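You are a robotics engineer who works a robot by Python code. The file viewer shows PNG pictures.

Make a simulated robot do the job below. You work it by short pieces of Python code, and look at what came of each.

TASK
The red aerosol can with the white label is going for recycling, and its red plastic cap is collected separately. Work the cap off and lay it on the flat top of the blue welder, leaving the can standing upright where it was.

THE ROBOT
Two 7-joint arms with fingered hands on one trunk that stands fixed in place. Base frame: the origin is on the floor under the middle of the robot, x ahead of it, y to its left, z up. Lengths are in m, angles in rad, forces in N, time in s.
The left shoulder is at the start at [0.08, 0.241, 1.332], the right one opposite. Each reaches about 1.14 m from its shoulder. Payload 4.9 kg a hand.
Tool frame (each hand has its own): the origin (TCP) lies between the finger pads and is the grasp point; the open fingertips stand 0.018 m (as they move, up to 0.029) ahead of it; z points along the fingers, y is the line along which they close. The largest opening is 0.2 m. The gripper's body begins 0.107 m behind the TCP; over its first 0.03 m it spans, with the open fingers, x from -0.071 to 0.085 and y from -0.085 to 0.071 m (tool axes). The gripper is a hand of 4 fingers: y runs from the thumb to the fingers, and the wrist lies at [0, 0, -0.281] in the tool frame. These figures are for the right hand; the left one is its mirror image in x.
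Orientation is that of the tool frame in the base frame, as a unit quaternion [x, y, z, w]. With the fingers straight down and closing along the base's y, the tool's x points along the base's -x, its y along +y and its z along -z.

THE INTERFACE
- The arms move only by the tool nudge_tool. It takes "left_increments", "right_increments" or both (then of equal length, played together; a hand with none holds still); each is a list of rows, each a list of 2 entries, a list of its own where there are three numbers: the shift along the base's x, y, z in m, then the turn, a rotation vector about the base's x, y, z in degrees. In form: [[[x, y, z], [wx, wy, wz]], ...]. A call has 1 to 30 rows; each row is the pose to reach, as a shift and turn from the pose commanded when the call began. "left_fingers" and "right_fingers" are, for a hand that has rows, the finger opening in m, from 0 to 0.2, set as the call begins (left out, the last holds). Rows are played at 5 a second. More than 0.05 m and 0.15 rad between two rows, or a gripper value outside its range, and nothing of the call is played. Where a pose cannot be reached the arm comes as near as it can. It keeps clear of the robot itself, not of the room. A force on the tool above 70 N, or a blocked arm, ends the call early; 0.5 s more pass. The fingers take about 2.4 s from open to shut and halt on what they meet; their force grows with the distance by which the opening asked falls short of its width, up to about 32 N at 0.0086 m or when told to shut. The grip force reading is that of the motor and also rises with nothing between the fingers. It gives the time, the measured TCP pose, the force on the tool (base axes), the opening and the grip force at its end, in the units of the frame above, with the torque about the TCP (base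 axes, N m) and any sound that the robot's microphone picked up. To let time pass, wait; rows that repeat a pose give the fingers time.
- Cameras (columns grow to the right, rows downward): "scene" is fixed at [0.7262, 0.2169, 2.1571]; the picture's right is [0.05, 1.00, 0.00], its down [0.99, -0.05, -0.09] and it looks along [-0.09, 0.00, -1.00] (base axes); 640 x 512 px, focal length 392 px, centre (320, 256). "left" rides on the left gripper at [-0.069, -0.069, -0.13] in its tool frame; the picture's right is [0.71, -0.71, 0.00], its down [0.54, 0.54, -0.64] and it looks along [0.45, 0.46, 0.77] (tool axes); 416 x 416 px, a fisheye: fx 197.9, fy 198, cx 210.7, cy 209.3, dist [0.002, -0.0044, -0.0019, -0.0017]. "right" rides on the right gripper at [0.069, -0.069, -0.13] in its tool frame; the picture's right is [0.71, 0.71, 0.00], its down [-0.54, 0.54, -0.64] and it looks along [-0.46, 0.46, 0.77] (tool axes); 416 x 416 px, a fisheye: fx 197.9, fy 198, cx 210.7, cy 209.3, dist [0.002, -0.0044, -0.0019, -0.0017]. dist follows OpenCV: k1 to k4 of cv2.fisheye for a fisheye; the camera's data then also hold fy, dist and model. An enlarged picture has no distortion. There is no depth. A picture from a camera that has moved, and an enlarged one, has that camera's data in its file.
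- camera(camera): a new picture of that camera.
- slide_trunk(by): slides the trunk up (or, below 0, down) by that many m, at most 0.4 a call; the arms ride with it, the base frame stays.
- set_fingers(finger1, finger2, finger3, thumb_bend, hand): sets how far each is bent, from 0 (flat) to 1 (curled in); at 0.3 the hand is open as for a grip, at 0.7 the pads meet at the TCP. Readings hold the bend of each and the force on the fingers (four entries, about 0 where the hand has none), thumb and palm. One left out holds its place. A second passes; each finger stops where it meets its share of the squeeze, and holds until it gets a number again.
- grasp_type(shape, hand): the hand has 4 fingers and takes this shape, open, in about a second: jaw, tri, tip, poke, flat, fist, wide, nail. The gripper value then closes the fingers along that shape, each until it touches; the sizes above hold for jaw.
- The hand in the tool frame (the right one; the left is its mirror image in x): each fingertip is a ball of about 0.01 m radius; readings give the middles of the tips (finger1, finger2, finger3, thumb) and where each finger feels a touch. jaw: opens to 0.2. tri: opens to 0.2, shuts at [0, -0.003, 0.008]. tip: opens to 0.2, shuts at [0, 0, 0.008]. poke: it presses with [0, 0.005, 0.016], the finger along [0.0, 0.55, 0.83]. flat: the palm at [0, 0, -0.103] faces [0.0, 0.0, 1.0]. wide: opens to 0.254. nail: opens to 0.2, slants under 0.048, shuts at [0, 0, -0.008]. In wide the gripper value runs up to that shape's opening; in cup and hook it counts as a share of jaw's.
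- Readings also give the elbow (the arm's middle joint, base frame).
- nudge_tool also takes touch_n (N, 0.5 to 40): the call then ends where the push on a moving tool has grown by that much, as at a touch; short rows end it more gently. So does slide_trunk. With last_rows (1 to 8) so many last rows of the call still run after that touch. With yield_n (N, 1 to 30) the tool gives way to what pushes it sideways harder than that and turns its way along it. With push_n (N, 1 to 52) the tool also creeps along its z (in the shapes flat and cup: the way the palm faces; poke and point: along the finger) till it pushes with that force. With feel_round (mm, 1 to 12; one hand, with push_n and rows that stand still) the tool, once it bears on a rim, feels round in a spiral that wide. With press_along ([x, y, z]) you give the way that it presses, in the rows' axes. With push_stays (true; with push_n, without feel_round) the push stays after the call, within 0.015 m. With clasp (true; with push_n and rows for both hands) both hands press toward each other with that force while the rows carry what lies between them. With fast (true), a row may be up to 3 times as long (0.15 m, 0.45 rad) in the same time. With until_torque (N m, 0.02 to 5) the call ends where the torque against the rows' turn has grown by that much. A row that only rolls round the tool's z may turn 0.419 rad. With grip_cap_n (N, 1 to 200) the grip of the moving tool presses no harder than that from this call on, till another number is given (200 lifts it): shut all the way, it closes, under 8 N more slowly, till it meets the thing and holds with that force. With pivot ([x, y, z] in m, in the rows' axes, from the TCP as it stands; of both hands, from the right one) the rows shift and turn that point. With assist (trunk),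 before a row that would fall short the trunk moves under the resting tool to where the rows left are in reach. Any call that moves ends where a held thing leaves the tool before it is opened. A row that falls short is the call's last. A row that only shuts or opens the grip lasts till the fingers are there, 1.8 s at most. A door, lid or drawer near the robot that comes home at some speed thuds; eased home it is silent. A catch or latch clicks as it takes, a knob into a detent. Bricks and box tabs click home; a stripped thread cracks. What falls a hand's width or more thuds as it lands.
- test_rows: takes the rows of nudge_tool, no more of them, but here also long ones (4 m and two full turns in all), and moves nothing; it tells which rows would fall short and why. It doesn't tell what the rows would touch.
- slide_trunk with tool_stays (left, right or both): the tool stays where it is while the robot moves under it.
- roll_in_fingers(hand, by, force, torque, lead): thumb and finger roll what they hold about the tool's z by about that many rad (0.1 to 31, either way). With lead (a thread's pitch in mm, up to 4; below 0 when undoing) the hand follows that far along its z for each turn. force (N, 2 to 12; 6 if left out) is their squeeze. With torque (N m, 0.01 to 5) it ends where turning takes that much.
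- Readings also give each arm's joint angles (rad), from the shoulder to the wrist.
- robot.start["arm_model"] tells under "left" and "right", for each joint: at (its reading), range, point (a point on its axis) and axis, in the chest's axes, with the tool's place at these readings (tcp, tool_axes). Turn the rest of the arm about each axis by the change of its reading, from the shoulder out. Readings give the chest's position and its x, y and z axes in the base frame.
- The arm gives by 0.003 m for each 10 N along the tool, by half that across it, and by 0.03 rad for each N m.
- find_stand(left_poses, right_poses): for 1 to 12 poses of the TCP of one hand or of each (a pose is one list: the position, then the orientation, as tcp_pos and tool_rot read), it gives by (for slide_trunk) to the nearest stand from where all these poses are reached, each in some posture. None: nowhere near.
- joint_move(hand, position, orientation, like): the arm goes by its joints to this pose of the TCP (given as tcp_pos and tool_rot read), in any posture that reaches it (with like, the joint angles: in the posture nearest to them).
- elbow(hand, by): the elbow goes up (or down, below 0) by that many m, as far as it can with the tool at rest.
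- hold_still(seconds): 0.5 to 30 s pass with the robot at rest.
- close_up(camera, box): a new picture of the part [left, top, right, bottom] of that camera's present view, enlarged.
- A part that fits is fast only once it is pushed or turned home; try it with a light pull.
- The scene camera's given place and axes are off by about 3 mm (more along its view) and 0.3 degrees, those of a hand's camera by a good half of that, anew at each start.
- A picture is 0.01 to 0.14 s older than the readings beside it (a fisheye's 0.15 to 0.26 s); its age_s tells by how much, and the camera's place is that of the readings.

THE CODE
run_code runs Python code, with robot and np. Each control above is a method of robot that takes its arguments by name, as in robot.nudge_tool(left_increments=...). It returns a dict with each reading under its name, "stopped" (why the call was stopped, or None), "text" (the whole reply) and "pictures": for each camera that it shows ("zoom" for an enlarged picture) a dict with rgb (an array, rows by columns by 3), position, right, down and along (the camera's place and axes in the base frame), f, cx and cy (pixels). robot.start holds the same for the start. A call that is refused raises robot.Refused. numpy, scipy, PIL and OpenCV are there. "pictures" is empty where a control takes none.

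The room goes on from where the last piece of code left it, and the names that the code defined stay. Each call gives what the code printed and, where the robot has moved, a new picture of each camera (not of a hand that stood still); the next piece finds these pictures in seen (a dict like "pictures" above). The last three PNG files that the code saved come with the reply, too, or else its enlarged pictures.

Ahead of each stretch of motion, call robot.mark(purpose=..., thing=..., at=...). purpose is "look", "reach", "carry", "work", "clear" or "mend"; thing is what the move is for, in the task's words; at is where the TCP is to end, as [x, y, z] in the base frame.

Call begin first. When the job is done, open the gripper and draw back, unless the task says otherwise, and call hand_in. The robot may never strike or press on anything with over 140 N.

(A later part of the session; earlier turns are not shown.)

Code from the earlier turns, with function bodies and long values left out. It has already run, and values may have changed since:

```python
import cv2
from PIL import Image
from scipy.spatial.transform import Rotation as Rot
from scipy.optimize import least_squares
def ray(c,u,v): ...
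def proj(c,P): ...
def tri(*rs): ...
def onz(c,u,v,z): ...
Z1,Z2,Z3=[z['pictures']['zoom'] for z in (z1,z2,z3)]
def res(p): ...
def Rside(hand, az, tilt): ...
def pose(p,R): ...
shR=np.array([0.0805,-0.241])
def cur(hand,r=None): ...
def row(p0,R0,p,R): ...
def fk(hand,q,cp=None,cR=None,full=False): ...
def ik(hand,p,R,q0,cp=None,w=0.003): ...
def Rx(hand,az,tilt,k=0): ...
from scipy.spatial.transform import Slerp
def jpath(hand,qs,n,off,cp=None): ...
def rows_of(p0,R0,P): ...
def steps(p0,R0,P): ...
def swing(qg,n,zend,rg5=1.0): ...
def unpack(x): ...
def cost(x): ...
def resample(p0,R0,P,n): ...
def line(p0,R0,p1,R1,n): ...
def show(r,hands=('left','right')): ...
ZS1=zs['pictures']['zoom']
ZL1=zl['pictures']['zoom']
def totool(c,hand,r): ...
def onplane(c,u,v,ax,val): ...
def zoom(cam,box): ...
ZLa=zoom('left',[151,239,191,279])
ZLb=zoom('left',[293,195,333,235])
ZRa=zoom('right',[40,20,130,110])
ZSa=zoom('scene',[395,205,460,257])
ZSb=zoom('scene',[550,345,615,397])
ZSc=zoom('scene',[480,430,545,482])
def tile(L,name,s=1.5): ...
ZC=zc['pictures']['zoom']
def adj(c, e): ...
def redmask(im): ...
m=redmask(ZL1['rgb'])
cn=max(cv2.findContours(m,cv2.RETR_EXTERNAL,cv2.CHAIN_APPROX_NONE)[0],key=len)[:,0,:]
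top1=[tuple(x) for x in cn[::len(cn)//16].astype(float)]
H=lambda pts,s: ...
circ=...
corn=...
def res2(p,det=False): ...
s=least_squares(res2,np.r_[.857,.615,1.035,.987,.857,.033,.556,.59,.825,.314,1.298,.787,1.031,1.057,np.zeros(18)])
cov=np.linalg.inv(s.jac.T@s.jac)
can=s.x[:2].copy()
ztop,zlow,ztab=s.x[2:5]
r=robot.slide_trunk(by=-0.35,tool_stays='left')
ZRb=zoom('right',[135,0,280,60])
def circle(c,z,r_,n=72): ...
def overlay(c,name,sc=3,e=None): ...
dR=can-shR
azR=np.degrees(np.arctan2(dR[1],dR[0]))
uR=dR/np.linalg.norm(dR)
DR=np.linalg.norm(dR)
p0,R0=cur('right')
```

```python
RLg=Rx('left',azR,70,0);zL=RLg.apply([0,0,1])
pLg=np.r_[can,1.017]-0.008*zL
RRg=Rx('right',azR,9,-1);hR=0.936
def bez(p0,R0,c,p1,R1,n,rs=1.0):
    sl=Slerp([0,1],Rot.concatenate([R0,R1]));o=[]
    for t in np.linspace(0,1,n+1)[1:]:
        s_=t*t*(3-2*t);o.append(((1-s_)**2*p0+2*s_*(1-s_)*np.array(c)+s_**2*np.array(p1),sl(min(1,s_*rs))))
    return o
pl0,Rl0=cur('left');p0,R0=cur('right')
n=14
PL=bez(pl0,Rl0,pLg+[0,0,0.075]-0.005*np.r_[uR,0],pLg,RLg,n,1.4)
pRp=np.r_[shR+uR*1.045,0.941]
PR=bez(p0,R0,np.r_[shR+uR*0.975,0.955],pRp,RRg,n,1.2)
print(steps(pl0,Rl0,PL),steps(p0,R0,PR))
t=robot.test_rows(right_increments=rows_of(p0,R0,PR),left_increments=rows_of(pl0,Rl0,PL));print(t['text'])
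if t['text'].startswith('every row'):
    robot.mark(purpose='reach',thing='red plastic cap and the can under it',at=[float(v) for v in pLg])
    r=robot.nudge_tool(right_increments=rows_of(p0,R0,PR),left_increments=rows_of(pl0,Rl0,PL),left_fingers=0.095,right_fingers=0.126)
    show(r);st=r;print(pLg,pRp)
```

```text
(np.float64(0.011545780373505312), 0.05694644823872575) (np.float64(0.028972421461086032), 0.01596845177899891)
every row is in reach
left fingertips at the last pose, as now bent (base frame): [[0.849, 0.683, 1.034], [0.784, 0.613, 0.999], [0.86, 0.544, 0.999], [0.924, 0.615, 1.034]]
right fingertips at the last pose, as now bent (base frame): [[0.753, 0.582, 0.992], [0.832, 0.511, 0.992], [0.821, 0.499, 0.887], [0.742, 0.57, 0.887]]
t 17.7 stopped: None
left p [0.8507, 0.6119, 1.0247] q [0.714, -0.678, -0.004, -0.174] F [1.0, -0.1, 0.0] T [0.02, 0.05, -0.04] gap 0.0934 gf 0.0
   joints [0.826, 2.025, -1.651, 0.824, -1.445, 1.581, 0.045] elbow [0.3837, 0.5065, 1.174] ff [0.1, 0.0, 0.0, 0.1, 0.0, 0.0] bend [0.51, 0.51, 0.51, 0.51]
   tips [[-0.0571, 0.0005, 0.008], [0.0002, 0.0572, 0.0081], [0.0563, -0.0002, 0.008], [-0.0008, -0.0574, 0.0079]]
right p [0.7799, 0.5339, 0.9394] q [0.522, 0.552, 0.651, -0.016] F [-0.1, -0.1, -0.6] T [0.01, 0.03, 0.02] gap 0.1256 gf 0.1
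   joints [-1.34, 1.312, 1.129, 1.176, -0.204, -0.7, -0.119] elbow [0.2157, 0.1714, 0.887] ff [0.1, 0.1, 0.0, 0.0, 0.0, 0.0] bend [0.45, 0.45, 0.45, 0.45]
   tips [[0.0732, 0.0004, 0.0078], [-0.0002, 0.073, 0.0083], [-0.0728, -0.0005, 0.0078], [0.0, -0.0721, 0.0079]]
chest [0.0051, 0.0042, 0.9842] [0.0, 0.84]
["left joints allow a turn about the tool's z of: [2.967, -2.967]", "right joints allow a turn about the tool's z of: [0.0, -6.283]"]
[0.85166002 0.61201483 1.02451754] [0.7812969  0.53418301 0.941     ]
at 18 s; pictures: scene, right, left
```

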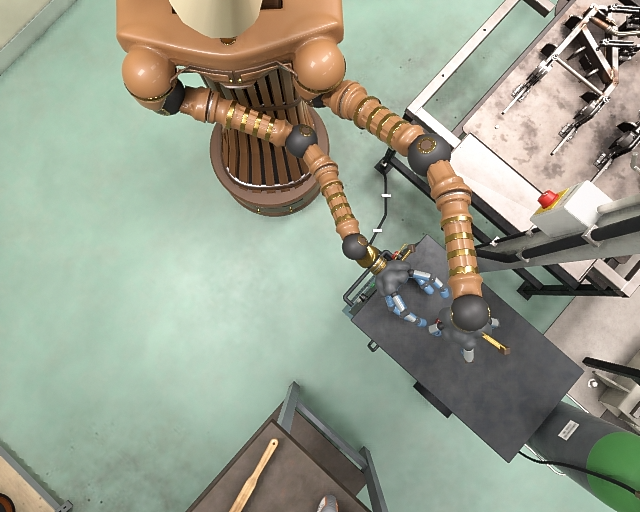

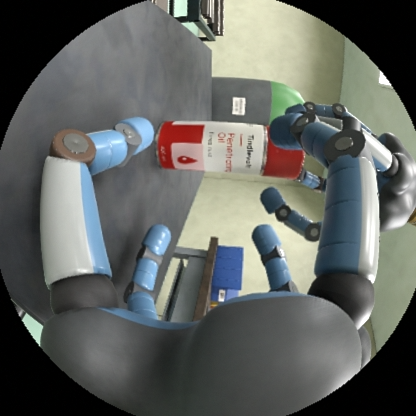

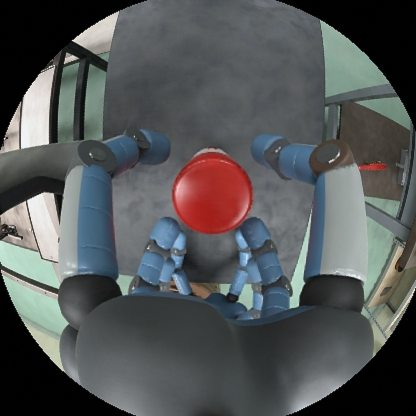

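```python
S2={k:dict(v) for k,v in seen.items()}
ZRc=zoom('right',[145,70,315,240]);ZLc=zoom('left',[130,110,300,280])
overlay(ZRc,'a.png',3);overlay(ZLc,'b.png',3)
print(onplane(totool(S2['left'],'left',st),94,153,1,-0.011),onplane(totool(S2['left'],'left',st),329,153,0,-0.011))
```

```text
[-0.08586688 -0.011      -0.05391053] [-0.011      -0.08644151 -0.05503903]
at 18 s; pictures: a.png, b.png
```

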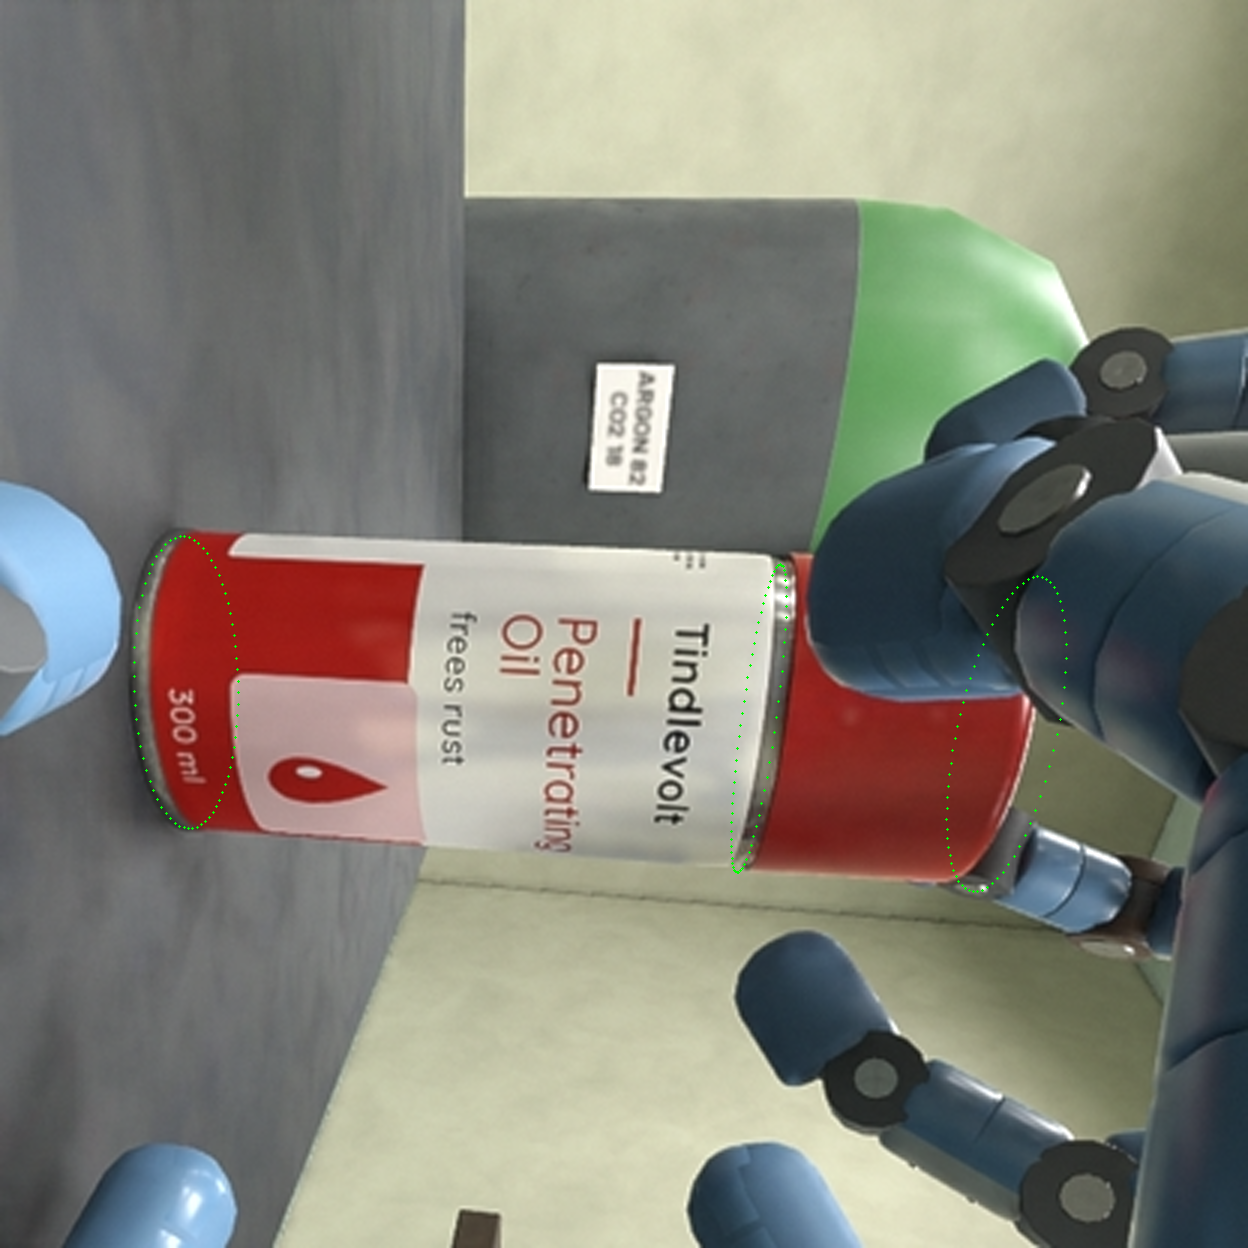

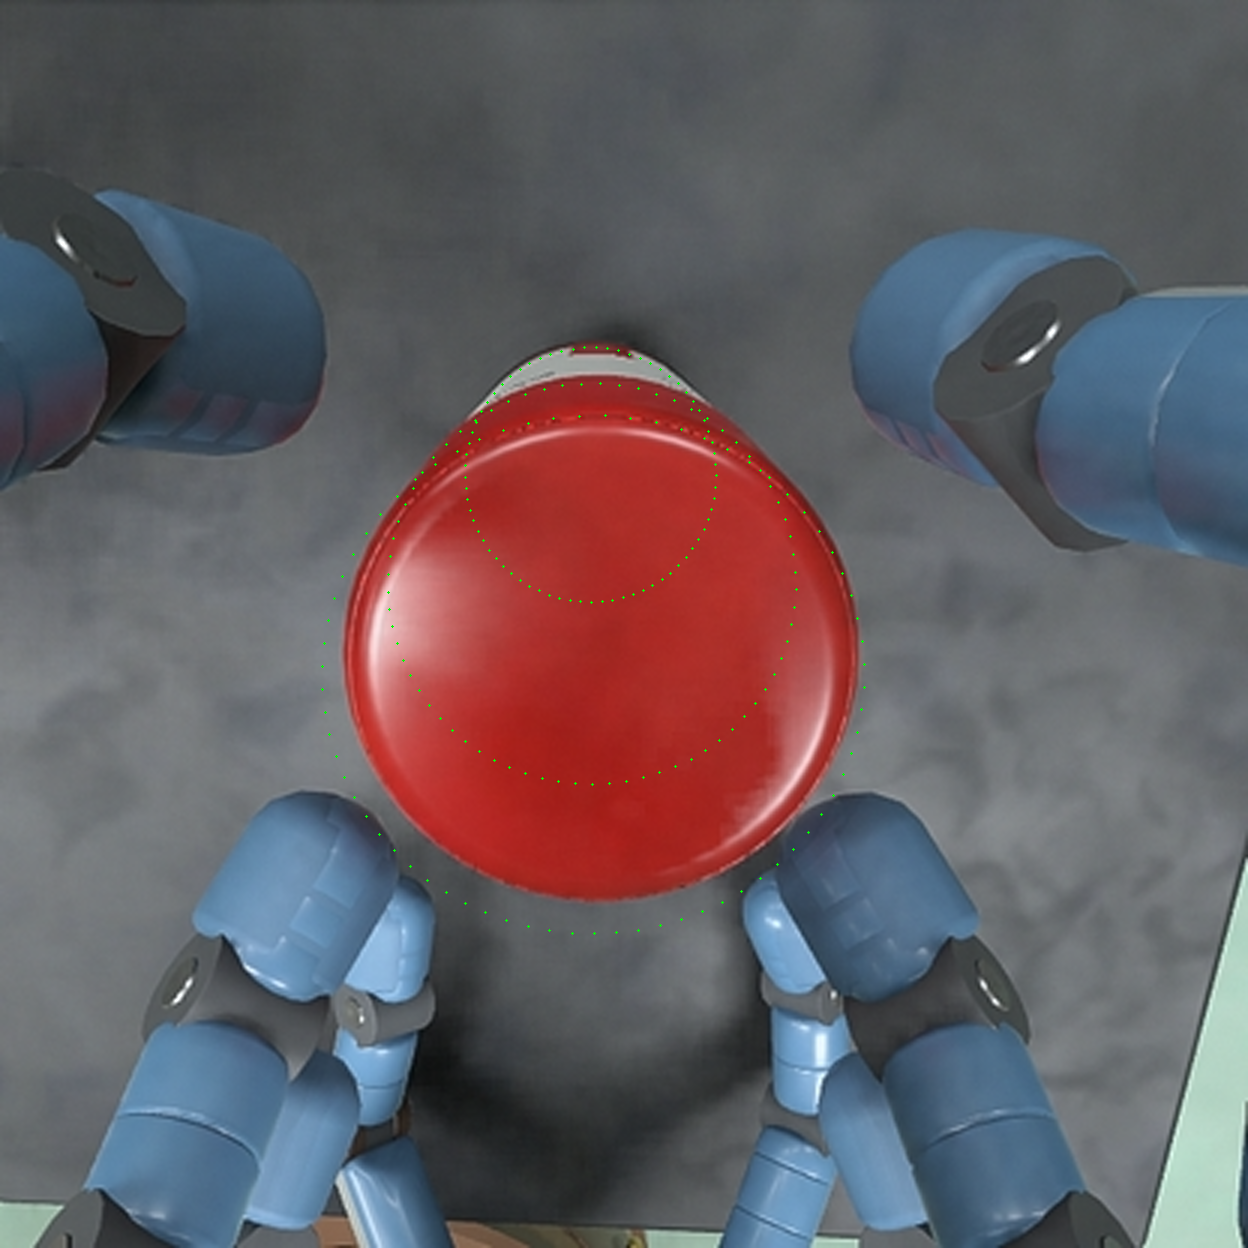

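```python
circ+= [('l',ZLc,'top',H([(344,650),(360,745),(430,840),(520,888),(600,900),(700,884),(780,830),(842,740),(858,650)],3)),
('l',ZLc,'low',H([(520,389),(600,375),(680,391)],3)),
('l',ZLc,'base',H([(595,342),(560,347),(630,347)],3)),
('r',ZRc,'base',H([(131,680),(141,590),(146,780),(178,530),(185,829)],3)),
('r',ZRc,'low',H([(795,600),(790,700),(775,790),(755,860)],3)),
('r',ZRc,'top',H([(1028,720),(1008,800)],3))]
def res3(p):
    x,y,zt,zl,zb,r=p[:6];rt=p[32];C=p[6:14].reshape(4,2);E={'s':p[14:20],'l':p[20:26],'r':p[26:32]};o=[]
    for cam,c,k,pts in circ:
        z,rr={'top':(zt-0.003,rt),'low':(zl,r),'base':(zb+0.001,r)}[k];cc=adj(c,E[cam])
        cp=circle((x,y),z,rr,721)
        for u,v in pts:
            oo,d=ray(cc,u,v);dist=np.cross(cp-oo,d);dn=np.linalg.norm(dist,axis=1);o.append(dn.min()/0.0006)
    for i,cam,c,uv in corn:
        oo,d=ray(adj(c,E[cam]),*uv);o+=list(np.cross(np.r_[C[i],zb-0.002]-oo,d)/0.001)
    o+=list(E['s']/[.003,.003,.005,.005,.005,.005])
    for k in 'lr': o+=list(E[k]/[.0017,.0017,.0025,.003,.003,.003])
    return np.array(o)
s3=least_squares(res3,np.r_[s.x,0.031],diff_step=1e-5,x_scale=0.001)
print(s3.x[:6].round(4),s3.x[32].round(4));print(s3.x[14:32].reshape(3,6).round(4));print(s3.fun.round(1))
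```

```text
[0.8551 0.6135 1.037  0.9895 0.8594 0.0332] 0.0318
[[-0.0027 -0.0017 -0.0062  0.0014 -0.0031 -0.0013]
 [ 0.0004 -0.0008 -0.0002 -0.0017  0.0019 -0.0022]
 [-0.0017 -0.0004  0.0029 -0.0033  0.0016  0.0025]]
[ 0.8  0.3  0.4  0.3  0.5  0.5  1.2  1.1  1.2  0.6  0.2  0.6  0.9  0.5
  1.2  1.1  2.6  2.   0.1  0.1  0.4  1.9  1.   1.4  2.1  0.3  4.2  0.1
  0.2  0.1  0.3  0.4  0.3  0.6  0.3  0.6  0.2  0.4  0.1  0.1  0.2  0.2
  0.1  0.2  1.3  1.1  3.4  0.1  0.5  1.3  2.4  0.1  0.6  0.7  1.1  1.4
  1.4  0.5  0.8  0.3  0.1  0.5  0.5  0.3  1.   1.3  0.7  0.2  0.5  0.3
  0.7  1.4  0.   0.9  0.8  0.4  1.1  1.  -0.2  0.3  0.1  0.2  1.3 -0.3
 -0.1 -1.4 -0.1  0.1 -0.4 -0.  -0.1  0.3 -0.2  0.1  0.1  0.1 -0.  -0.1
 -0.1 -0.8 -0.2 -0.3  0.8 -0.1  0.5 -0.9 -0.6 -1.2  0.3 -0.6 -0.3  0.2
 -0.5 -0.1 -0.6  0.6 -0.7 -1.  -0.2  1.2 -1.1  0.5  0.8]
at 18 s; pictures: none, as the robot has not moved
```

```python
can=s3.x[:2].copy();ztop,zlow,ztab=s3.x[2:5];Efit={'s':s3.x[14:20],'l':s3.x[20:26],'r':s3.x[26:32]}
dR=can-shR;uR=dR/np.linalg.norm(dR);DR=np.linalg.norm(dR)
pl0,Rl0=cur('left');p0,R0=cur('right')
pLg=np.r_[can,1.015]-0.008*zL
pRg=np.r_[shR+uR*1.1425,0.9355]
n=9
Lrows=[[[float(v) for v in pLg-pl0],[0,0,0]] for i in range(n)]
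Rrows=[[[float(v) for v in p-p0],[0,0,0]] for p,_ in line(p0,R0,pRg,R0,n)]
t=robot.test_rows(right_increments=Rrows,left_increments=Lrows);print(t['text'])
robot.mark(purpose='reach',thing='red aerosol can and its cap',at=[float(v) for v in pRg])
r=robot.nudge_tool(right_increments=Rrows,left_increments=Lrows,left_fingers=0.0)
show(r);st=r;print(pLg,pRg)
ZRd=zoom('right',[110,60,330,280]);ZLd=zoom('left',[130,110,300,280])
overlay(ZRd,'a.png',3,Efit['r']);overlay(ZLd,'b.png',3,Efit['l'])
```

```text
every row is in reach
left fingertips at the last pose, as now bent (base frame): [[0.852, 0.668, 1.028], [0.801, 0.612, 1.001], [0.861, 0.558, 1.001], [0.912, 0.614, 1.029]]
right fingertips at the last pose, as now bent (base frame): [[0.822, 0.652, 0.986], [0.899, 0.583, 0.986], [0.888, 0.571, 0.884], [0.812, 0.64, 0.885]]
t 20.1 stopped: None
left p [0.8554, 0.6104, 1.0204] q [0.714, -0.679, -0.004, -0.171] F [0.2, -0.9, 0.0] T [-0.04, 0.03, 0.03] gap 0.0617 gf 31.8
   joints [0.815, 2.021, -1.653, 0.81, -1.447, 1.583, 0.04] elbow [0.3895, 0.5087, 1.179] ff [28.1, 28.6, 25.4, 0.0, 28.9, 0.0] bend [0.57, 0.57, 0.6, 0.58]
   tips [[-0.0426, 0.001, 0.0078], [0.0001, 0.042, 0.0078], [0.0372, 0.0001, 0.0072], [-0.0006, -0.0384, 0.007]]
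right p [0.8526, 0.6078, 0.9361] q [0.526, 0.549, 0.649, -0.017] F [0.6, 0.1, 0.2] T [0.01, -0.02, -0.02] gap 0.1256 gf 0.1
   joints [-0.942, 1.524, 1.148, 0.246, -0.639, -0.237, 0.272] elbow [0.3728, 0.0958, 0.9809] ff [0.0, 0.0, 0.0, 0.1, 0.1, 0.0] bend [0.45, 0.45, 0.45, 0.45]
   tips [[0.0732, 0.0004, 0.0078], [-0.0002, 0.073, 0.0083], [-0.0728, -0.0005, 0.0078], [0.0, -0.0721, 0.0079]]
chest [0.0054, 0.003, 0.9843] [0.0, 0.84]
["left joints allow a turn about the tool's z of: [2.967, -2.967]", "right joints allow a turn about the tool's z of: [3.142, -3.665]"]
[0.85327167 0.61142035 1.02251754] [0.84785303 0.6054488  0.9355    ]
at 20 s; pictures: scene, right, left, a.png, b.png
```

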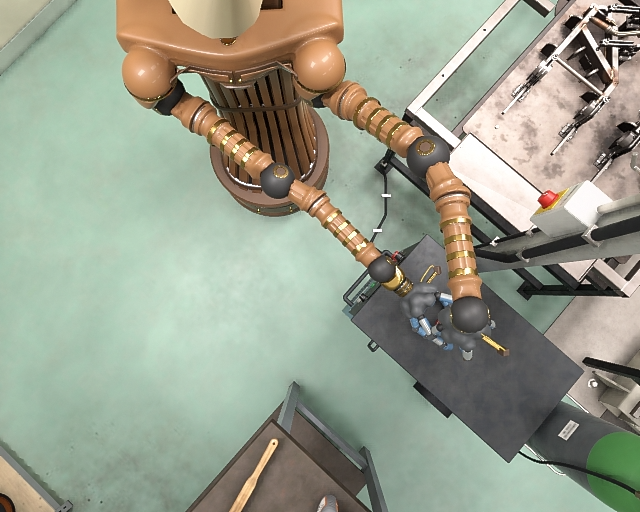

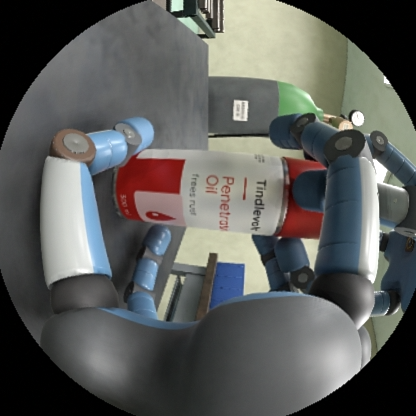

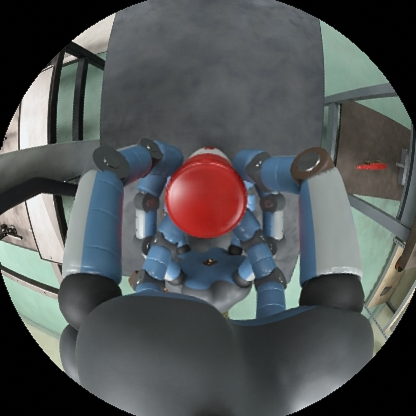

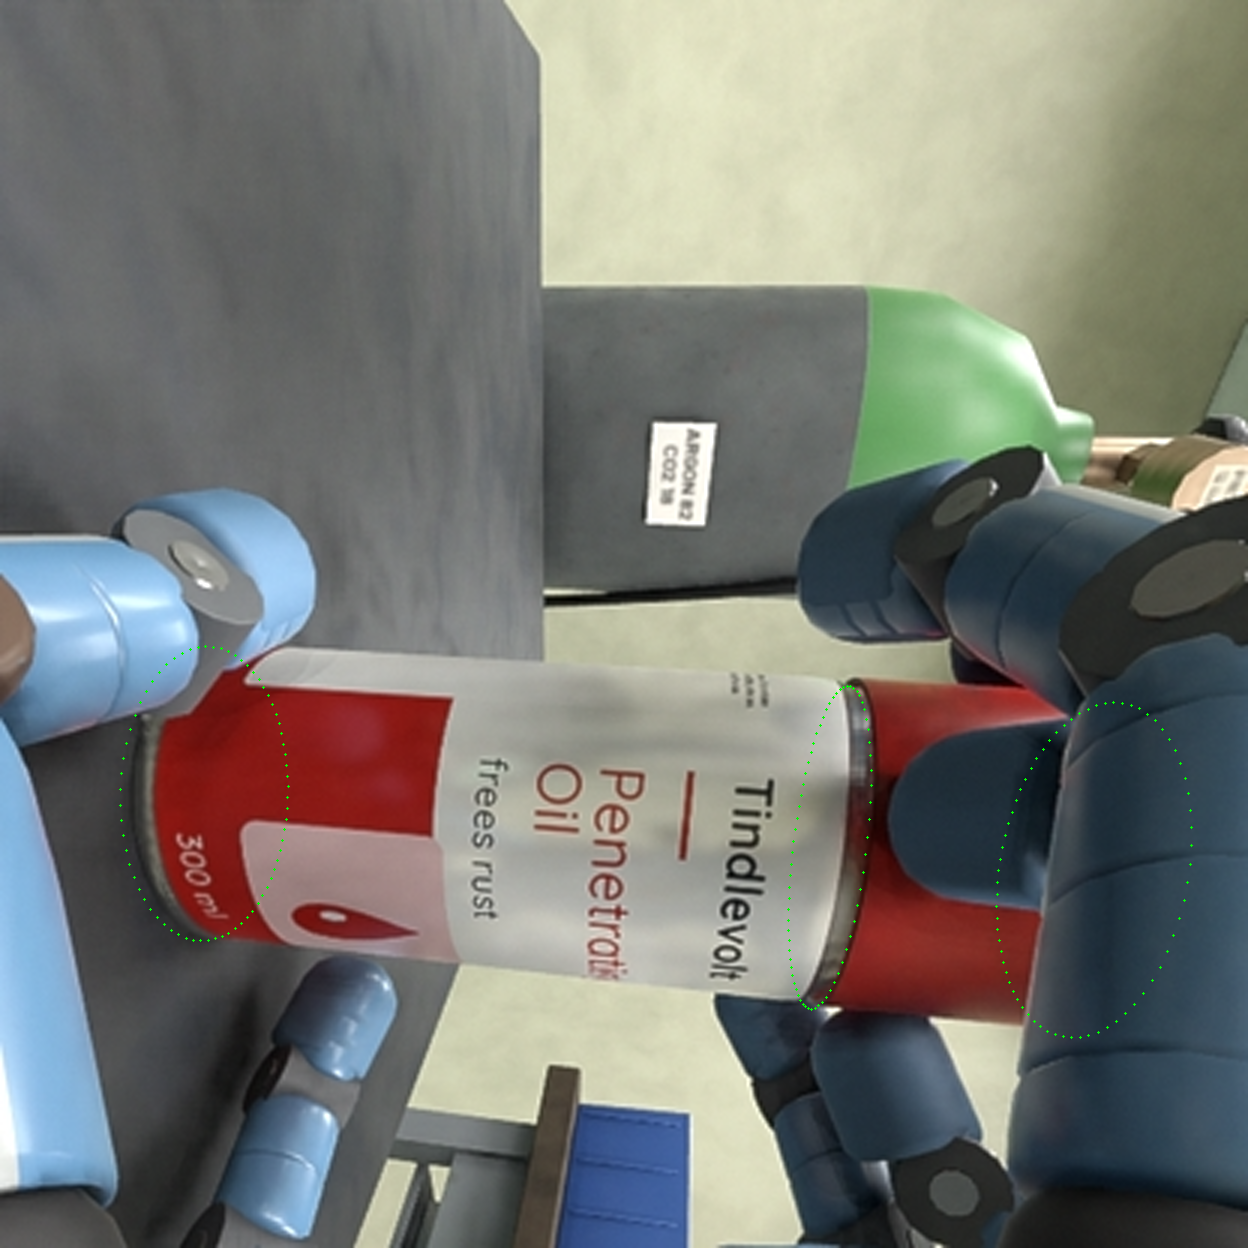

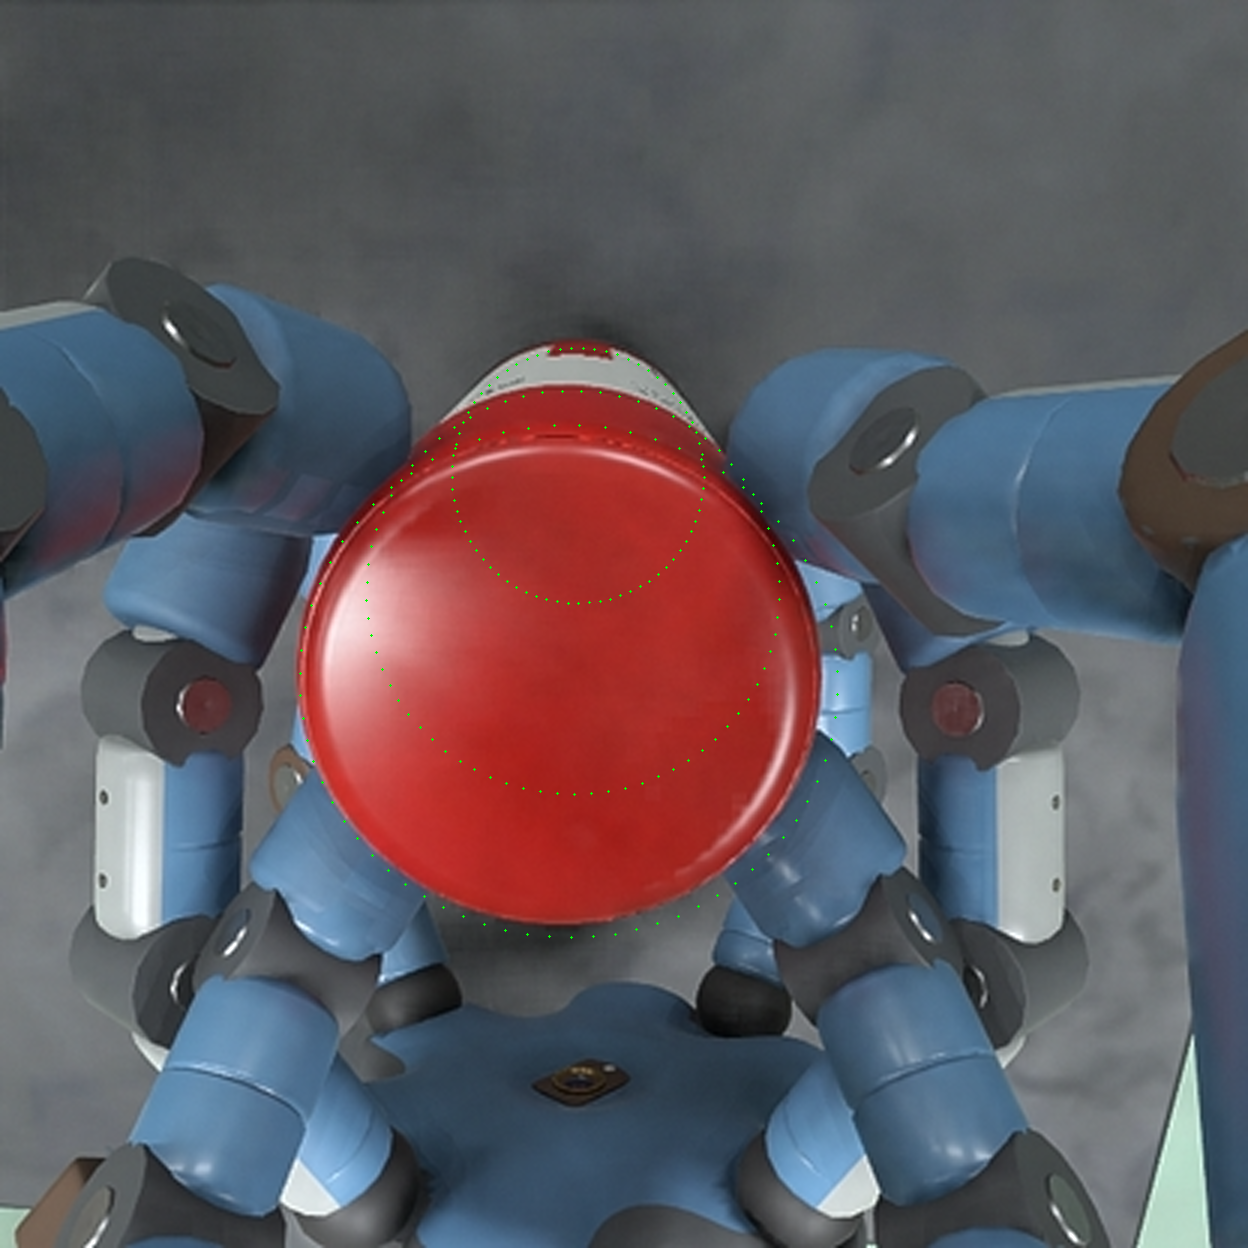

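```python
robot.mark(purpose='reach',thing='red aerosol can',at=[float(v) for v in st['right_tcp_pos']])
Z0=[[0,0,0],[0,0,0]]
r=robot.nudge_tool(right_increments=[Z0],right_fingers=0.0)
show(r);st=r
def tipsw(h,r=None):
    r=r or st;p,R=cur(h,r);return (p+R.apply(np.array(r[h+'_fingertips']))).round(4)
print(tipsw('right'),tipsw('left'))
print([ (k,v) for k,v in r.items() if 'touch' in k])
ZRd=zoom('right',[110,60,330,280])
overlay(ZRd,'a.png',3,Efit['r'])
```

```text
t 21.8 stopped: None
left p [0.8558, 0.6101, 1.0204] q [0.714, -0.679, -0.004, -0.172] F [0.9, -1.5, 0.0] T [-0.12, 0.06, 0.04] gap 0.0617 gf 31.7
   joints [0.815, 2.019, -1.653, 0.81, -1.447, 1.583, 0.042] elbow [0.3895, 0.5087, 1.179] ff [28.9, 29.5, 25.3, 0.0, 30.0, 0.1] bend [0.57, 0.57, 0.6, 0.58]
   tips [[-0.0426, 0.001, 0.0078], [0.0001, 0.042, 0.0078], [0.0372, 0.0001, 0.0072], [-0.0006, -0.0384, 0.007]]
right p [0.8525, 0.6078, 0.9361] q [0.525, 0.551, 0.649, -0.017] F [0.1, 2.7, 0.2] T [-0.09, 0.04, -0.03] gap 0.094 gf 31.5
   joints [-0.942, 1.524, 1.148, 0.246, -0.639, -0.239, 0.271] elbow [0.3728, 0.0958, 0.9809] ff [4.5, 4.0, 3.9, 0.0, 4.3, 0.1] bend [0.51, 0.53, 0.53, 0.51]
   tips [[0.0581, -0.0019, 0.0084], [-0.0014, 0.0538, 0.0081], [-0.0545, 0.0009, 0.0084], [0.0007, -0.058, 0.0078]]
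chest [0.0055, 0.0029, 0.9843] [0.0, 0.84]
["right joints allow a turn about the tool's z of: [3.142, -3.665]"]
[[0.8309 0.647  0.9741]
 [0.8908 0.5918 0.9713]
 [0.883  0.5833 0.8973]
 [0.8225 0.6367 0.8949]] [[0.8533 0.6533 1.023 ]
 [0.8168 0.6112 1.003 ]
 [0.8603 0.5759 1.0047]
 [0.8946 0.6132 1.0232]]
[('left_touch', [[-0.0369, -0.0001, 0.0053], [-0.0009, 0.0358, 0.009], [0.0311, 0.0015, 0.0085], [-0.0024, -0.0317, 0.0063]]), ('right_touch', [[0.0521, 0.0049, 0.0065], [0.0037, 0.0469, 0.0074], [-0.0484, -0.0035, 0.0086], [-0.0042, -0.052, 0.0087]])]
at 22 s; pictures: scene, right, a.png
```

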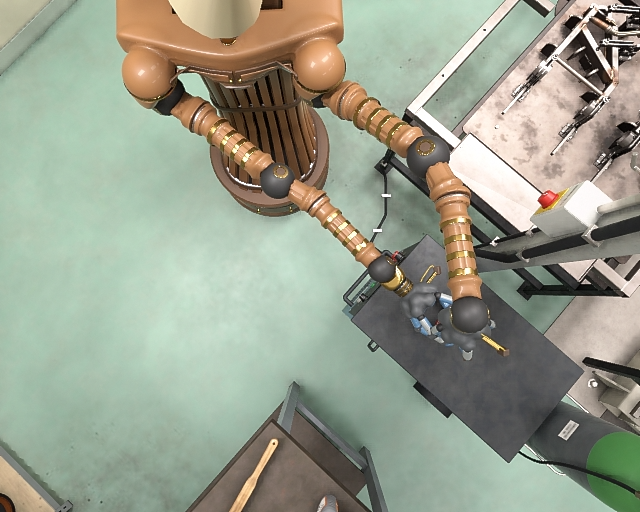

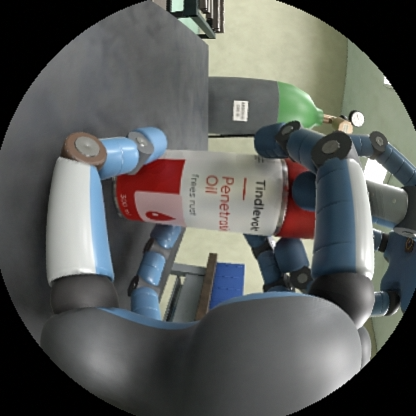

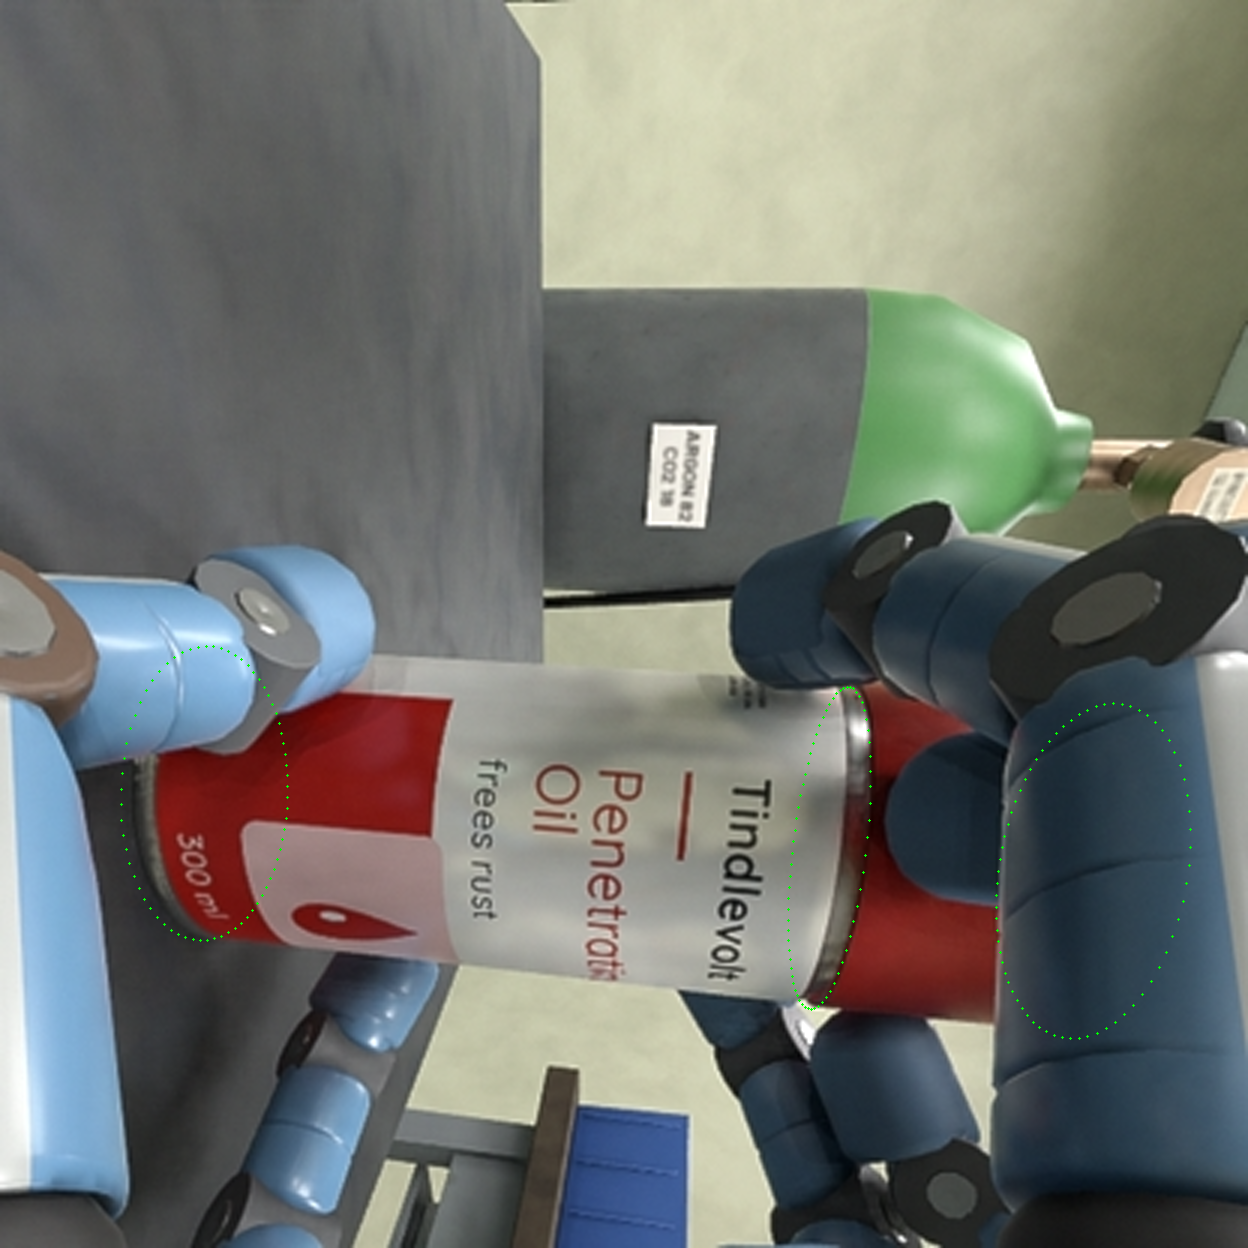

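```python
r=robot.hold_still(seconds=0.6);show(r);st=r;print(r['right_touch'])
```

```text
t 22.4 stopped: None
left p [0.8545, 0.6094, 1.0207] q [0.715, -0.678, -0.001, -0.17] F [-2.6, -4.4, -0.8] T [-0.23, 0.03, 0.16] gap 0.0622 gf 31.7
   joints [0.819, 2.021, -1.651, 0.813, -1.443, 1.583, 0.047] elbow [0.3856, 0.5067, 1.176] ff [29.0, 30.8, 27.5, 0.1, 29.5, 0.0] bend [0.57, 0.57, 0.6, 0.58]
   tips [[-0.0431, 0.0011, 0.0068], [0.0001, 0.042, 0.0078], [0.0372, 0.0001, 0.0072], [0.0008, -0.0367, 0.0066]]
right p [0.8513, 0.6083, 0.9339] q [0.529, 0.552, 0.644, -0.019] F [3.2, 3.8, 0.4] T [-0.15, 0.27, -0.13] gap 0.0865 gf 31.9
   joints [-0.948, 1.524, 1.148, 0.258, -0.648, -0.251, 0.283] elbow [0.3729, 0.099, 0.9803] ff [26.2, 25.8, 27.2, 0.1, 27.5, 0.0] bend [0.55, 0.57, 0.58, 0.52]
   tips [[0.0462, -0.0103, 0.0059], [-0.0087, 0.0437, 0.0054], [-0.0426, 0.0109, 0.004], [0.0001, -0.0532, 0.0068]]
chest [0.0057, 0.0031, 0.9843] [0.0, 0.84]
[]
[[0.0433, -0.0053, 0.0034], [-0.0052, 0.0399, 0.0042], [-0.0384, 0.0063, 0.0054], [-0.004, -0.0485, 0.007]]
at 22 s; pictures: scene, right
```

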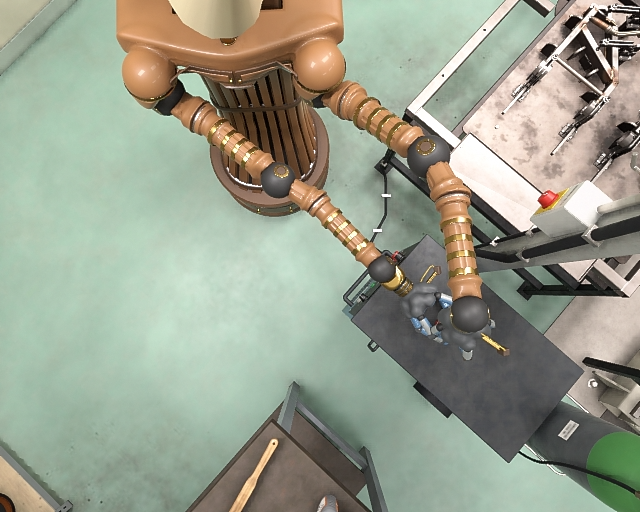

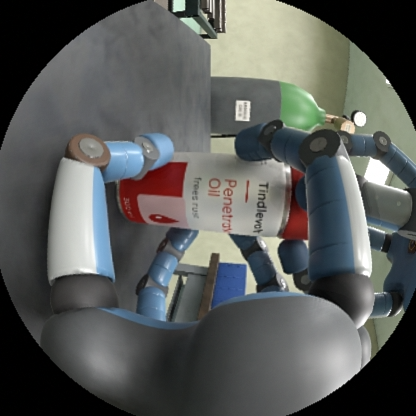

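```python
robot.mark(purpose='work',thing='red plastic cap',at=[0.8545,0.6094,1.046])
rows=[[[0,0,0.0025*(i+1)],[0,0,0]] for i in range(10)]
r=robot.nudge_tool(left_increments=rows,touch_n=30)
show(r);st=r;print(tipsw('right'),tipsw('left'))
ZRd=zoom('right',[110,60,330,280]);overlay(ZRd,'a.png',3,Efit['r'])
```

```text
t 24.8 stopped: None
left p [0.8551, 0.6114, 1.0468] q [0.713, -0.679, -0.004, -0.173] F [1.0, 0.7, -0.1] T [0.01, 0.0, 0.02] gap 0.0621 gf 31.9
   joints [0.784, 2.044, -1.651, 0.737, -1.443, 1.614, -0.002] elbow [0.3925, 0.4943, 1.1831] ff [31.1, 28.5, 27.1, 0.0, 28.3, 0.0] bend [0.57, 0.58, 0.6, 0.58]
   tips [[-0.043, -0.0006, 0.0078], [-0.0022, 0.0407, 0.007], [0.0345, 0.0009, 0.0058], [0.0008, -0.0367, 0.0066]]
right p [0.8517, 0.6079, 0.9359] q [0.526, 0.551, 0.647, -0.018] F [-0.3, -0.2, -2.3] T [-0.03, 0.02, 0.01] gap 0.0865 gf 32.0
   joints [-0.93, 1.531, 1.143, 0.222, -0.672, -0.232, 0.309] elbow [0.3773, 0.0946, 0.9821] ff [33.9, 34.7, 30.4, 0.1, 30.5, 0.0] bend [0.55, 0.56, 0.58, 0.52]
   tips [[0.0473, -0.0083, 0.006], [-0.0081, 0.0451, 0.0068], [-0.0426, 0.0109, 0.004], [0.0003, -0.0524, 0.0065]]
chest [0.0051, 0.003, 0.9815] [0.0, 0.84]
["left joints allow a turn about the tool's z of: [2.967, -2.967]", 'heard: pop']
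[[0.8296 0.6419 0.9623]
 [0.887  0.5907 0.9605]
 [0.8799 0.5828 0.913 ]
 [0.8242 0.6334 0.8987]] [[0.8541 0.655  1.05  ]
 [0.817  0.6146 1.0309]
 [0.8582 0.5795 1.0328]
 [0.8923 0.6129 1.0493]]
at 25 s; pictures: scene, left, a.png
```

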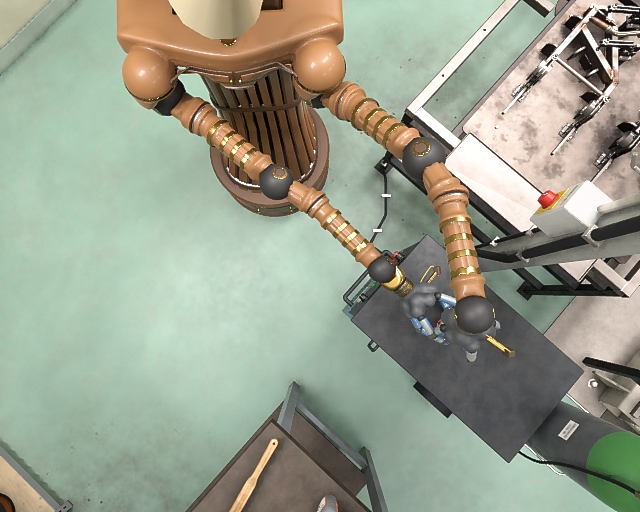

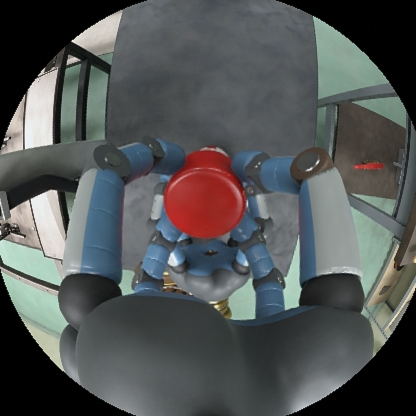

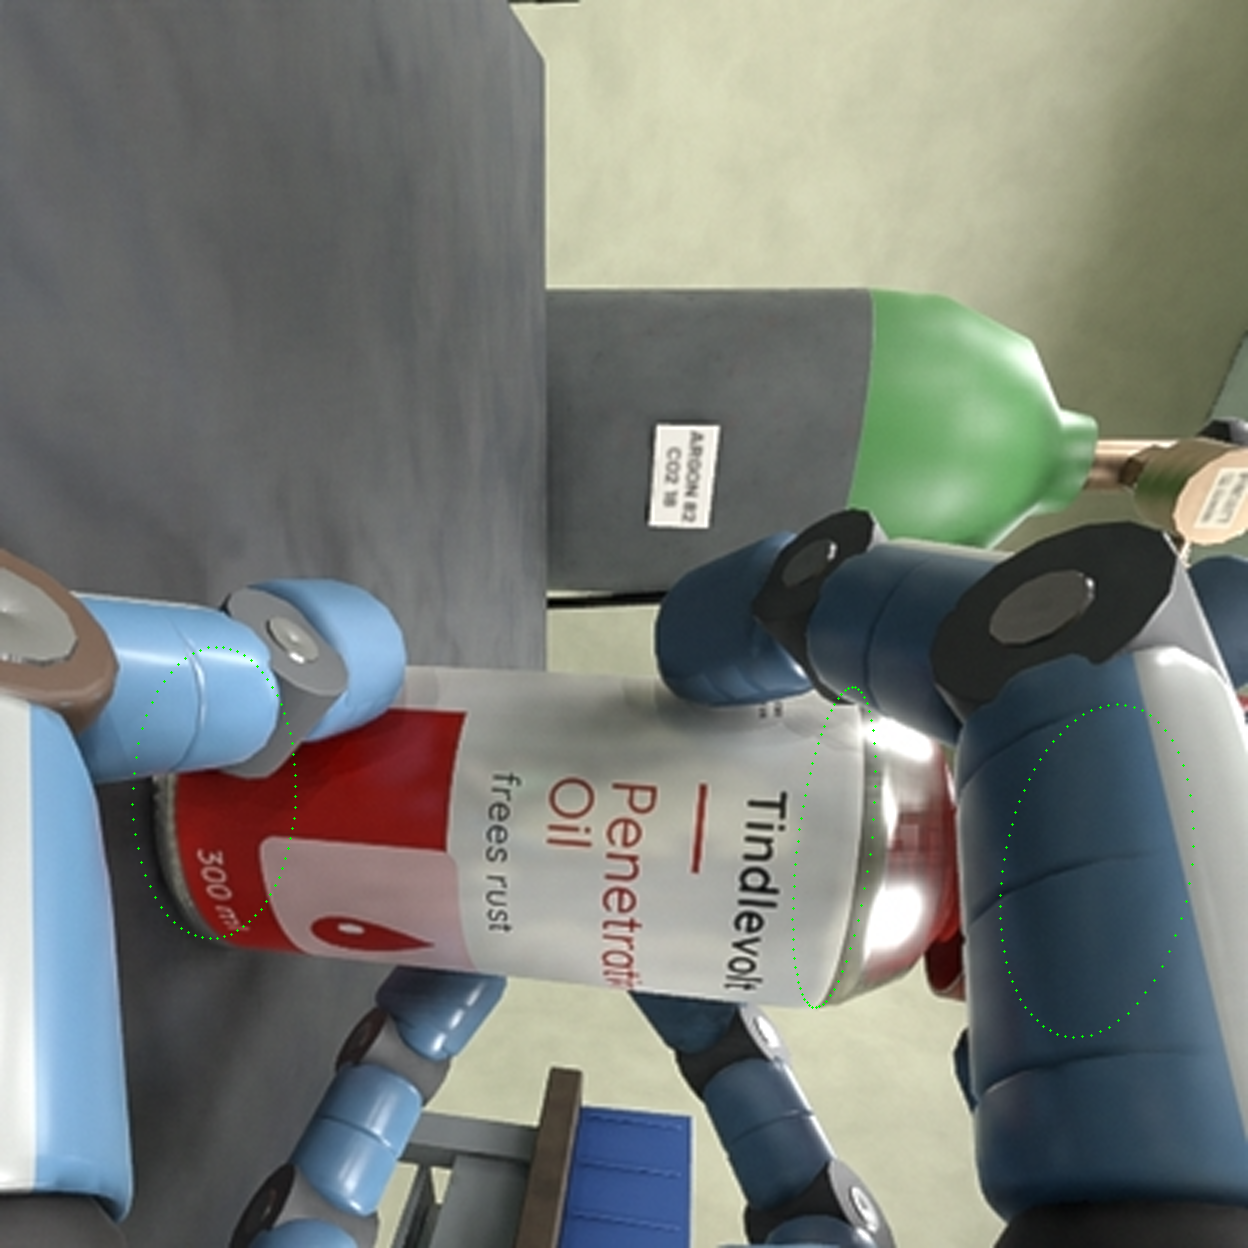

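```python
ZLe=zoom('left',[150,130,260,250]);Image.fromarray(ZLe['rgb']).resize((1248,1248),Image.LANCZOS).save('a.png')
ZRe=zoom('right',[270,130,400,270]);Image.fromarray(ZRe['rgb']).resize((1248,1248),Image.LANCZOS).save('b.png')
print(st['left_touch'])
p,R=cur('left');print((p+R.apply(np.array(st['left_touch']))).round(4))
```

```text
[[-0.0367, -0.0002, 0.0062], [-0.0031, 0.0352, 0.0077], [0.0282, 0.0025, 0.0072], [0.0, -0.0317, 0.0058]]
[[0.8539 0.6485 1.0499]
 [0.8225 0.6157 1.0318]
 [0.8565 0.5859 1.0326]
 [0.8872 0.6134 1.049 ]]
at 25 s; pictures: a.png, b.png
```

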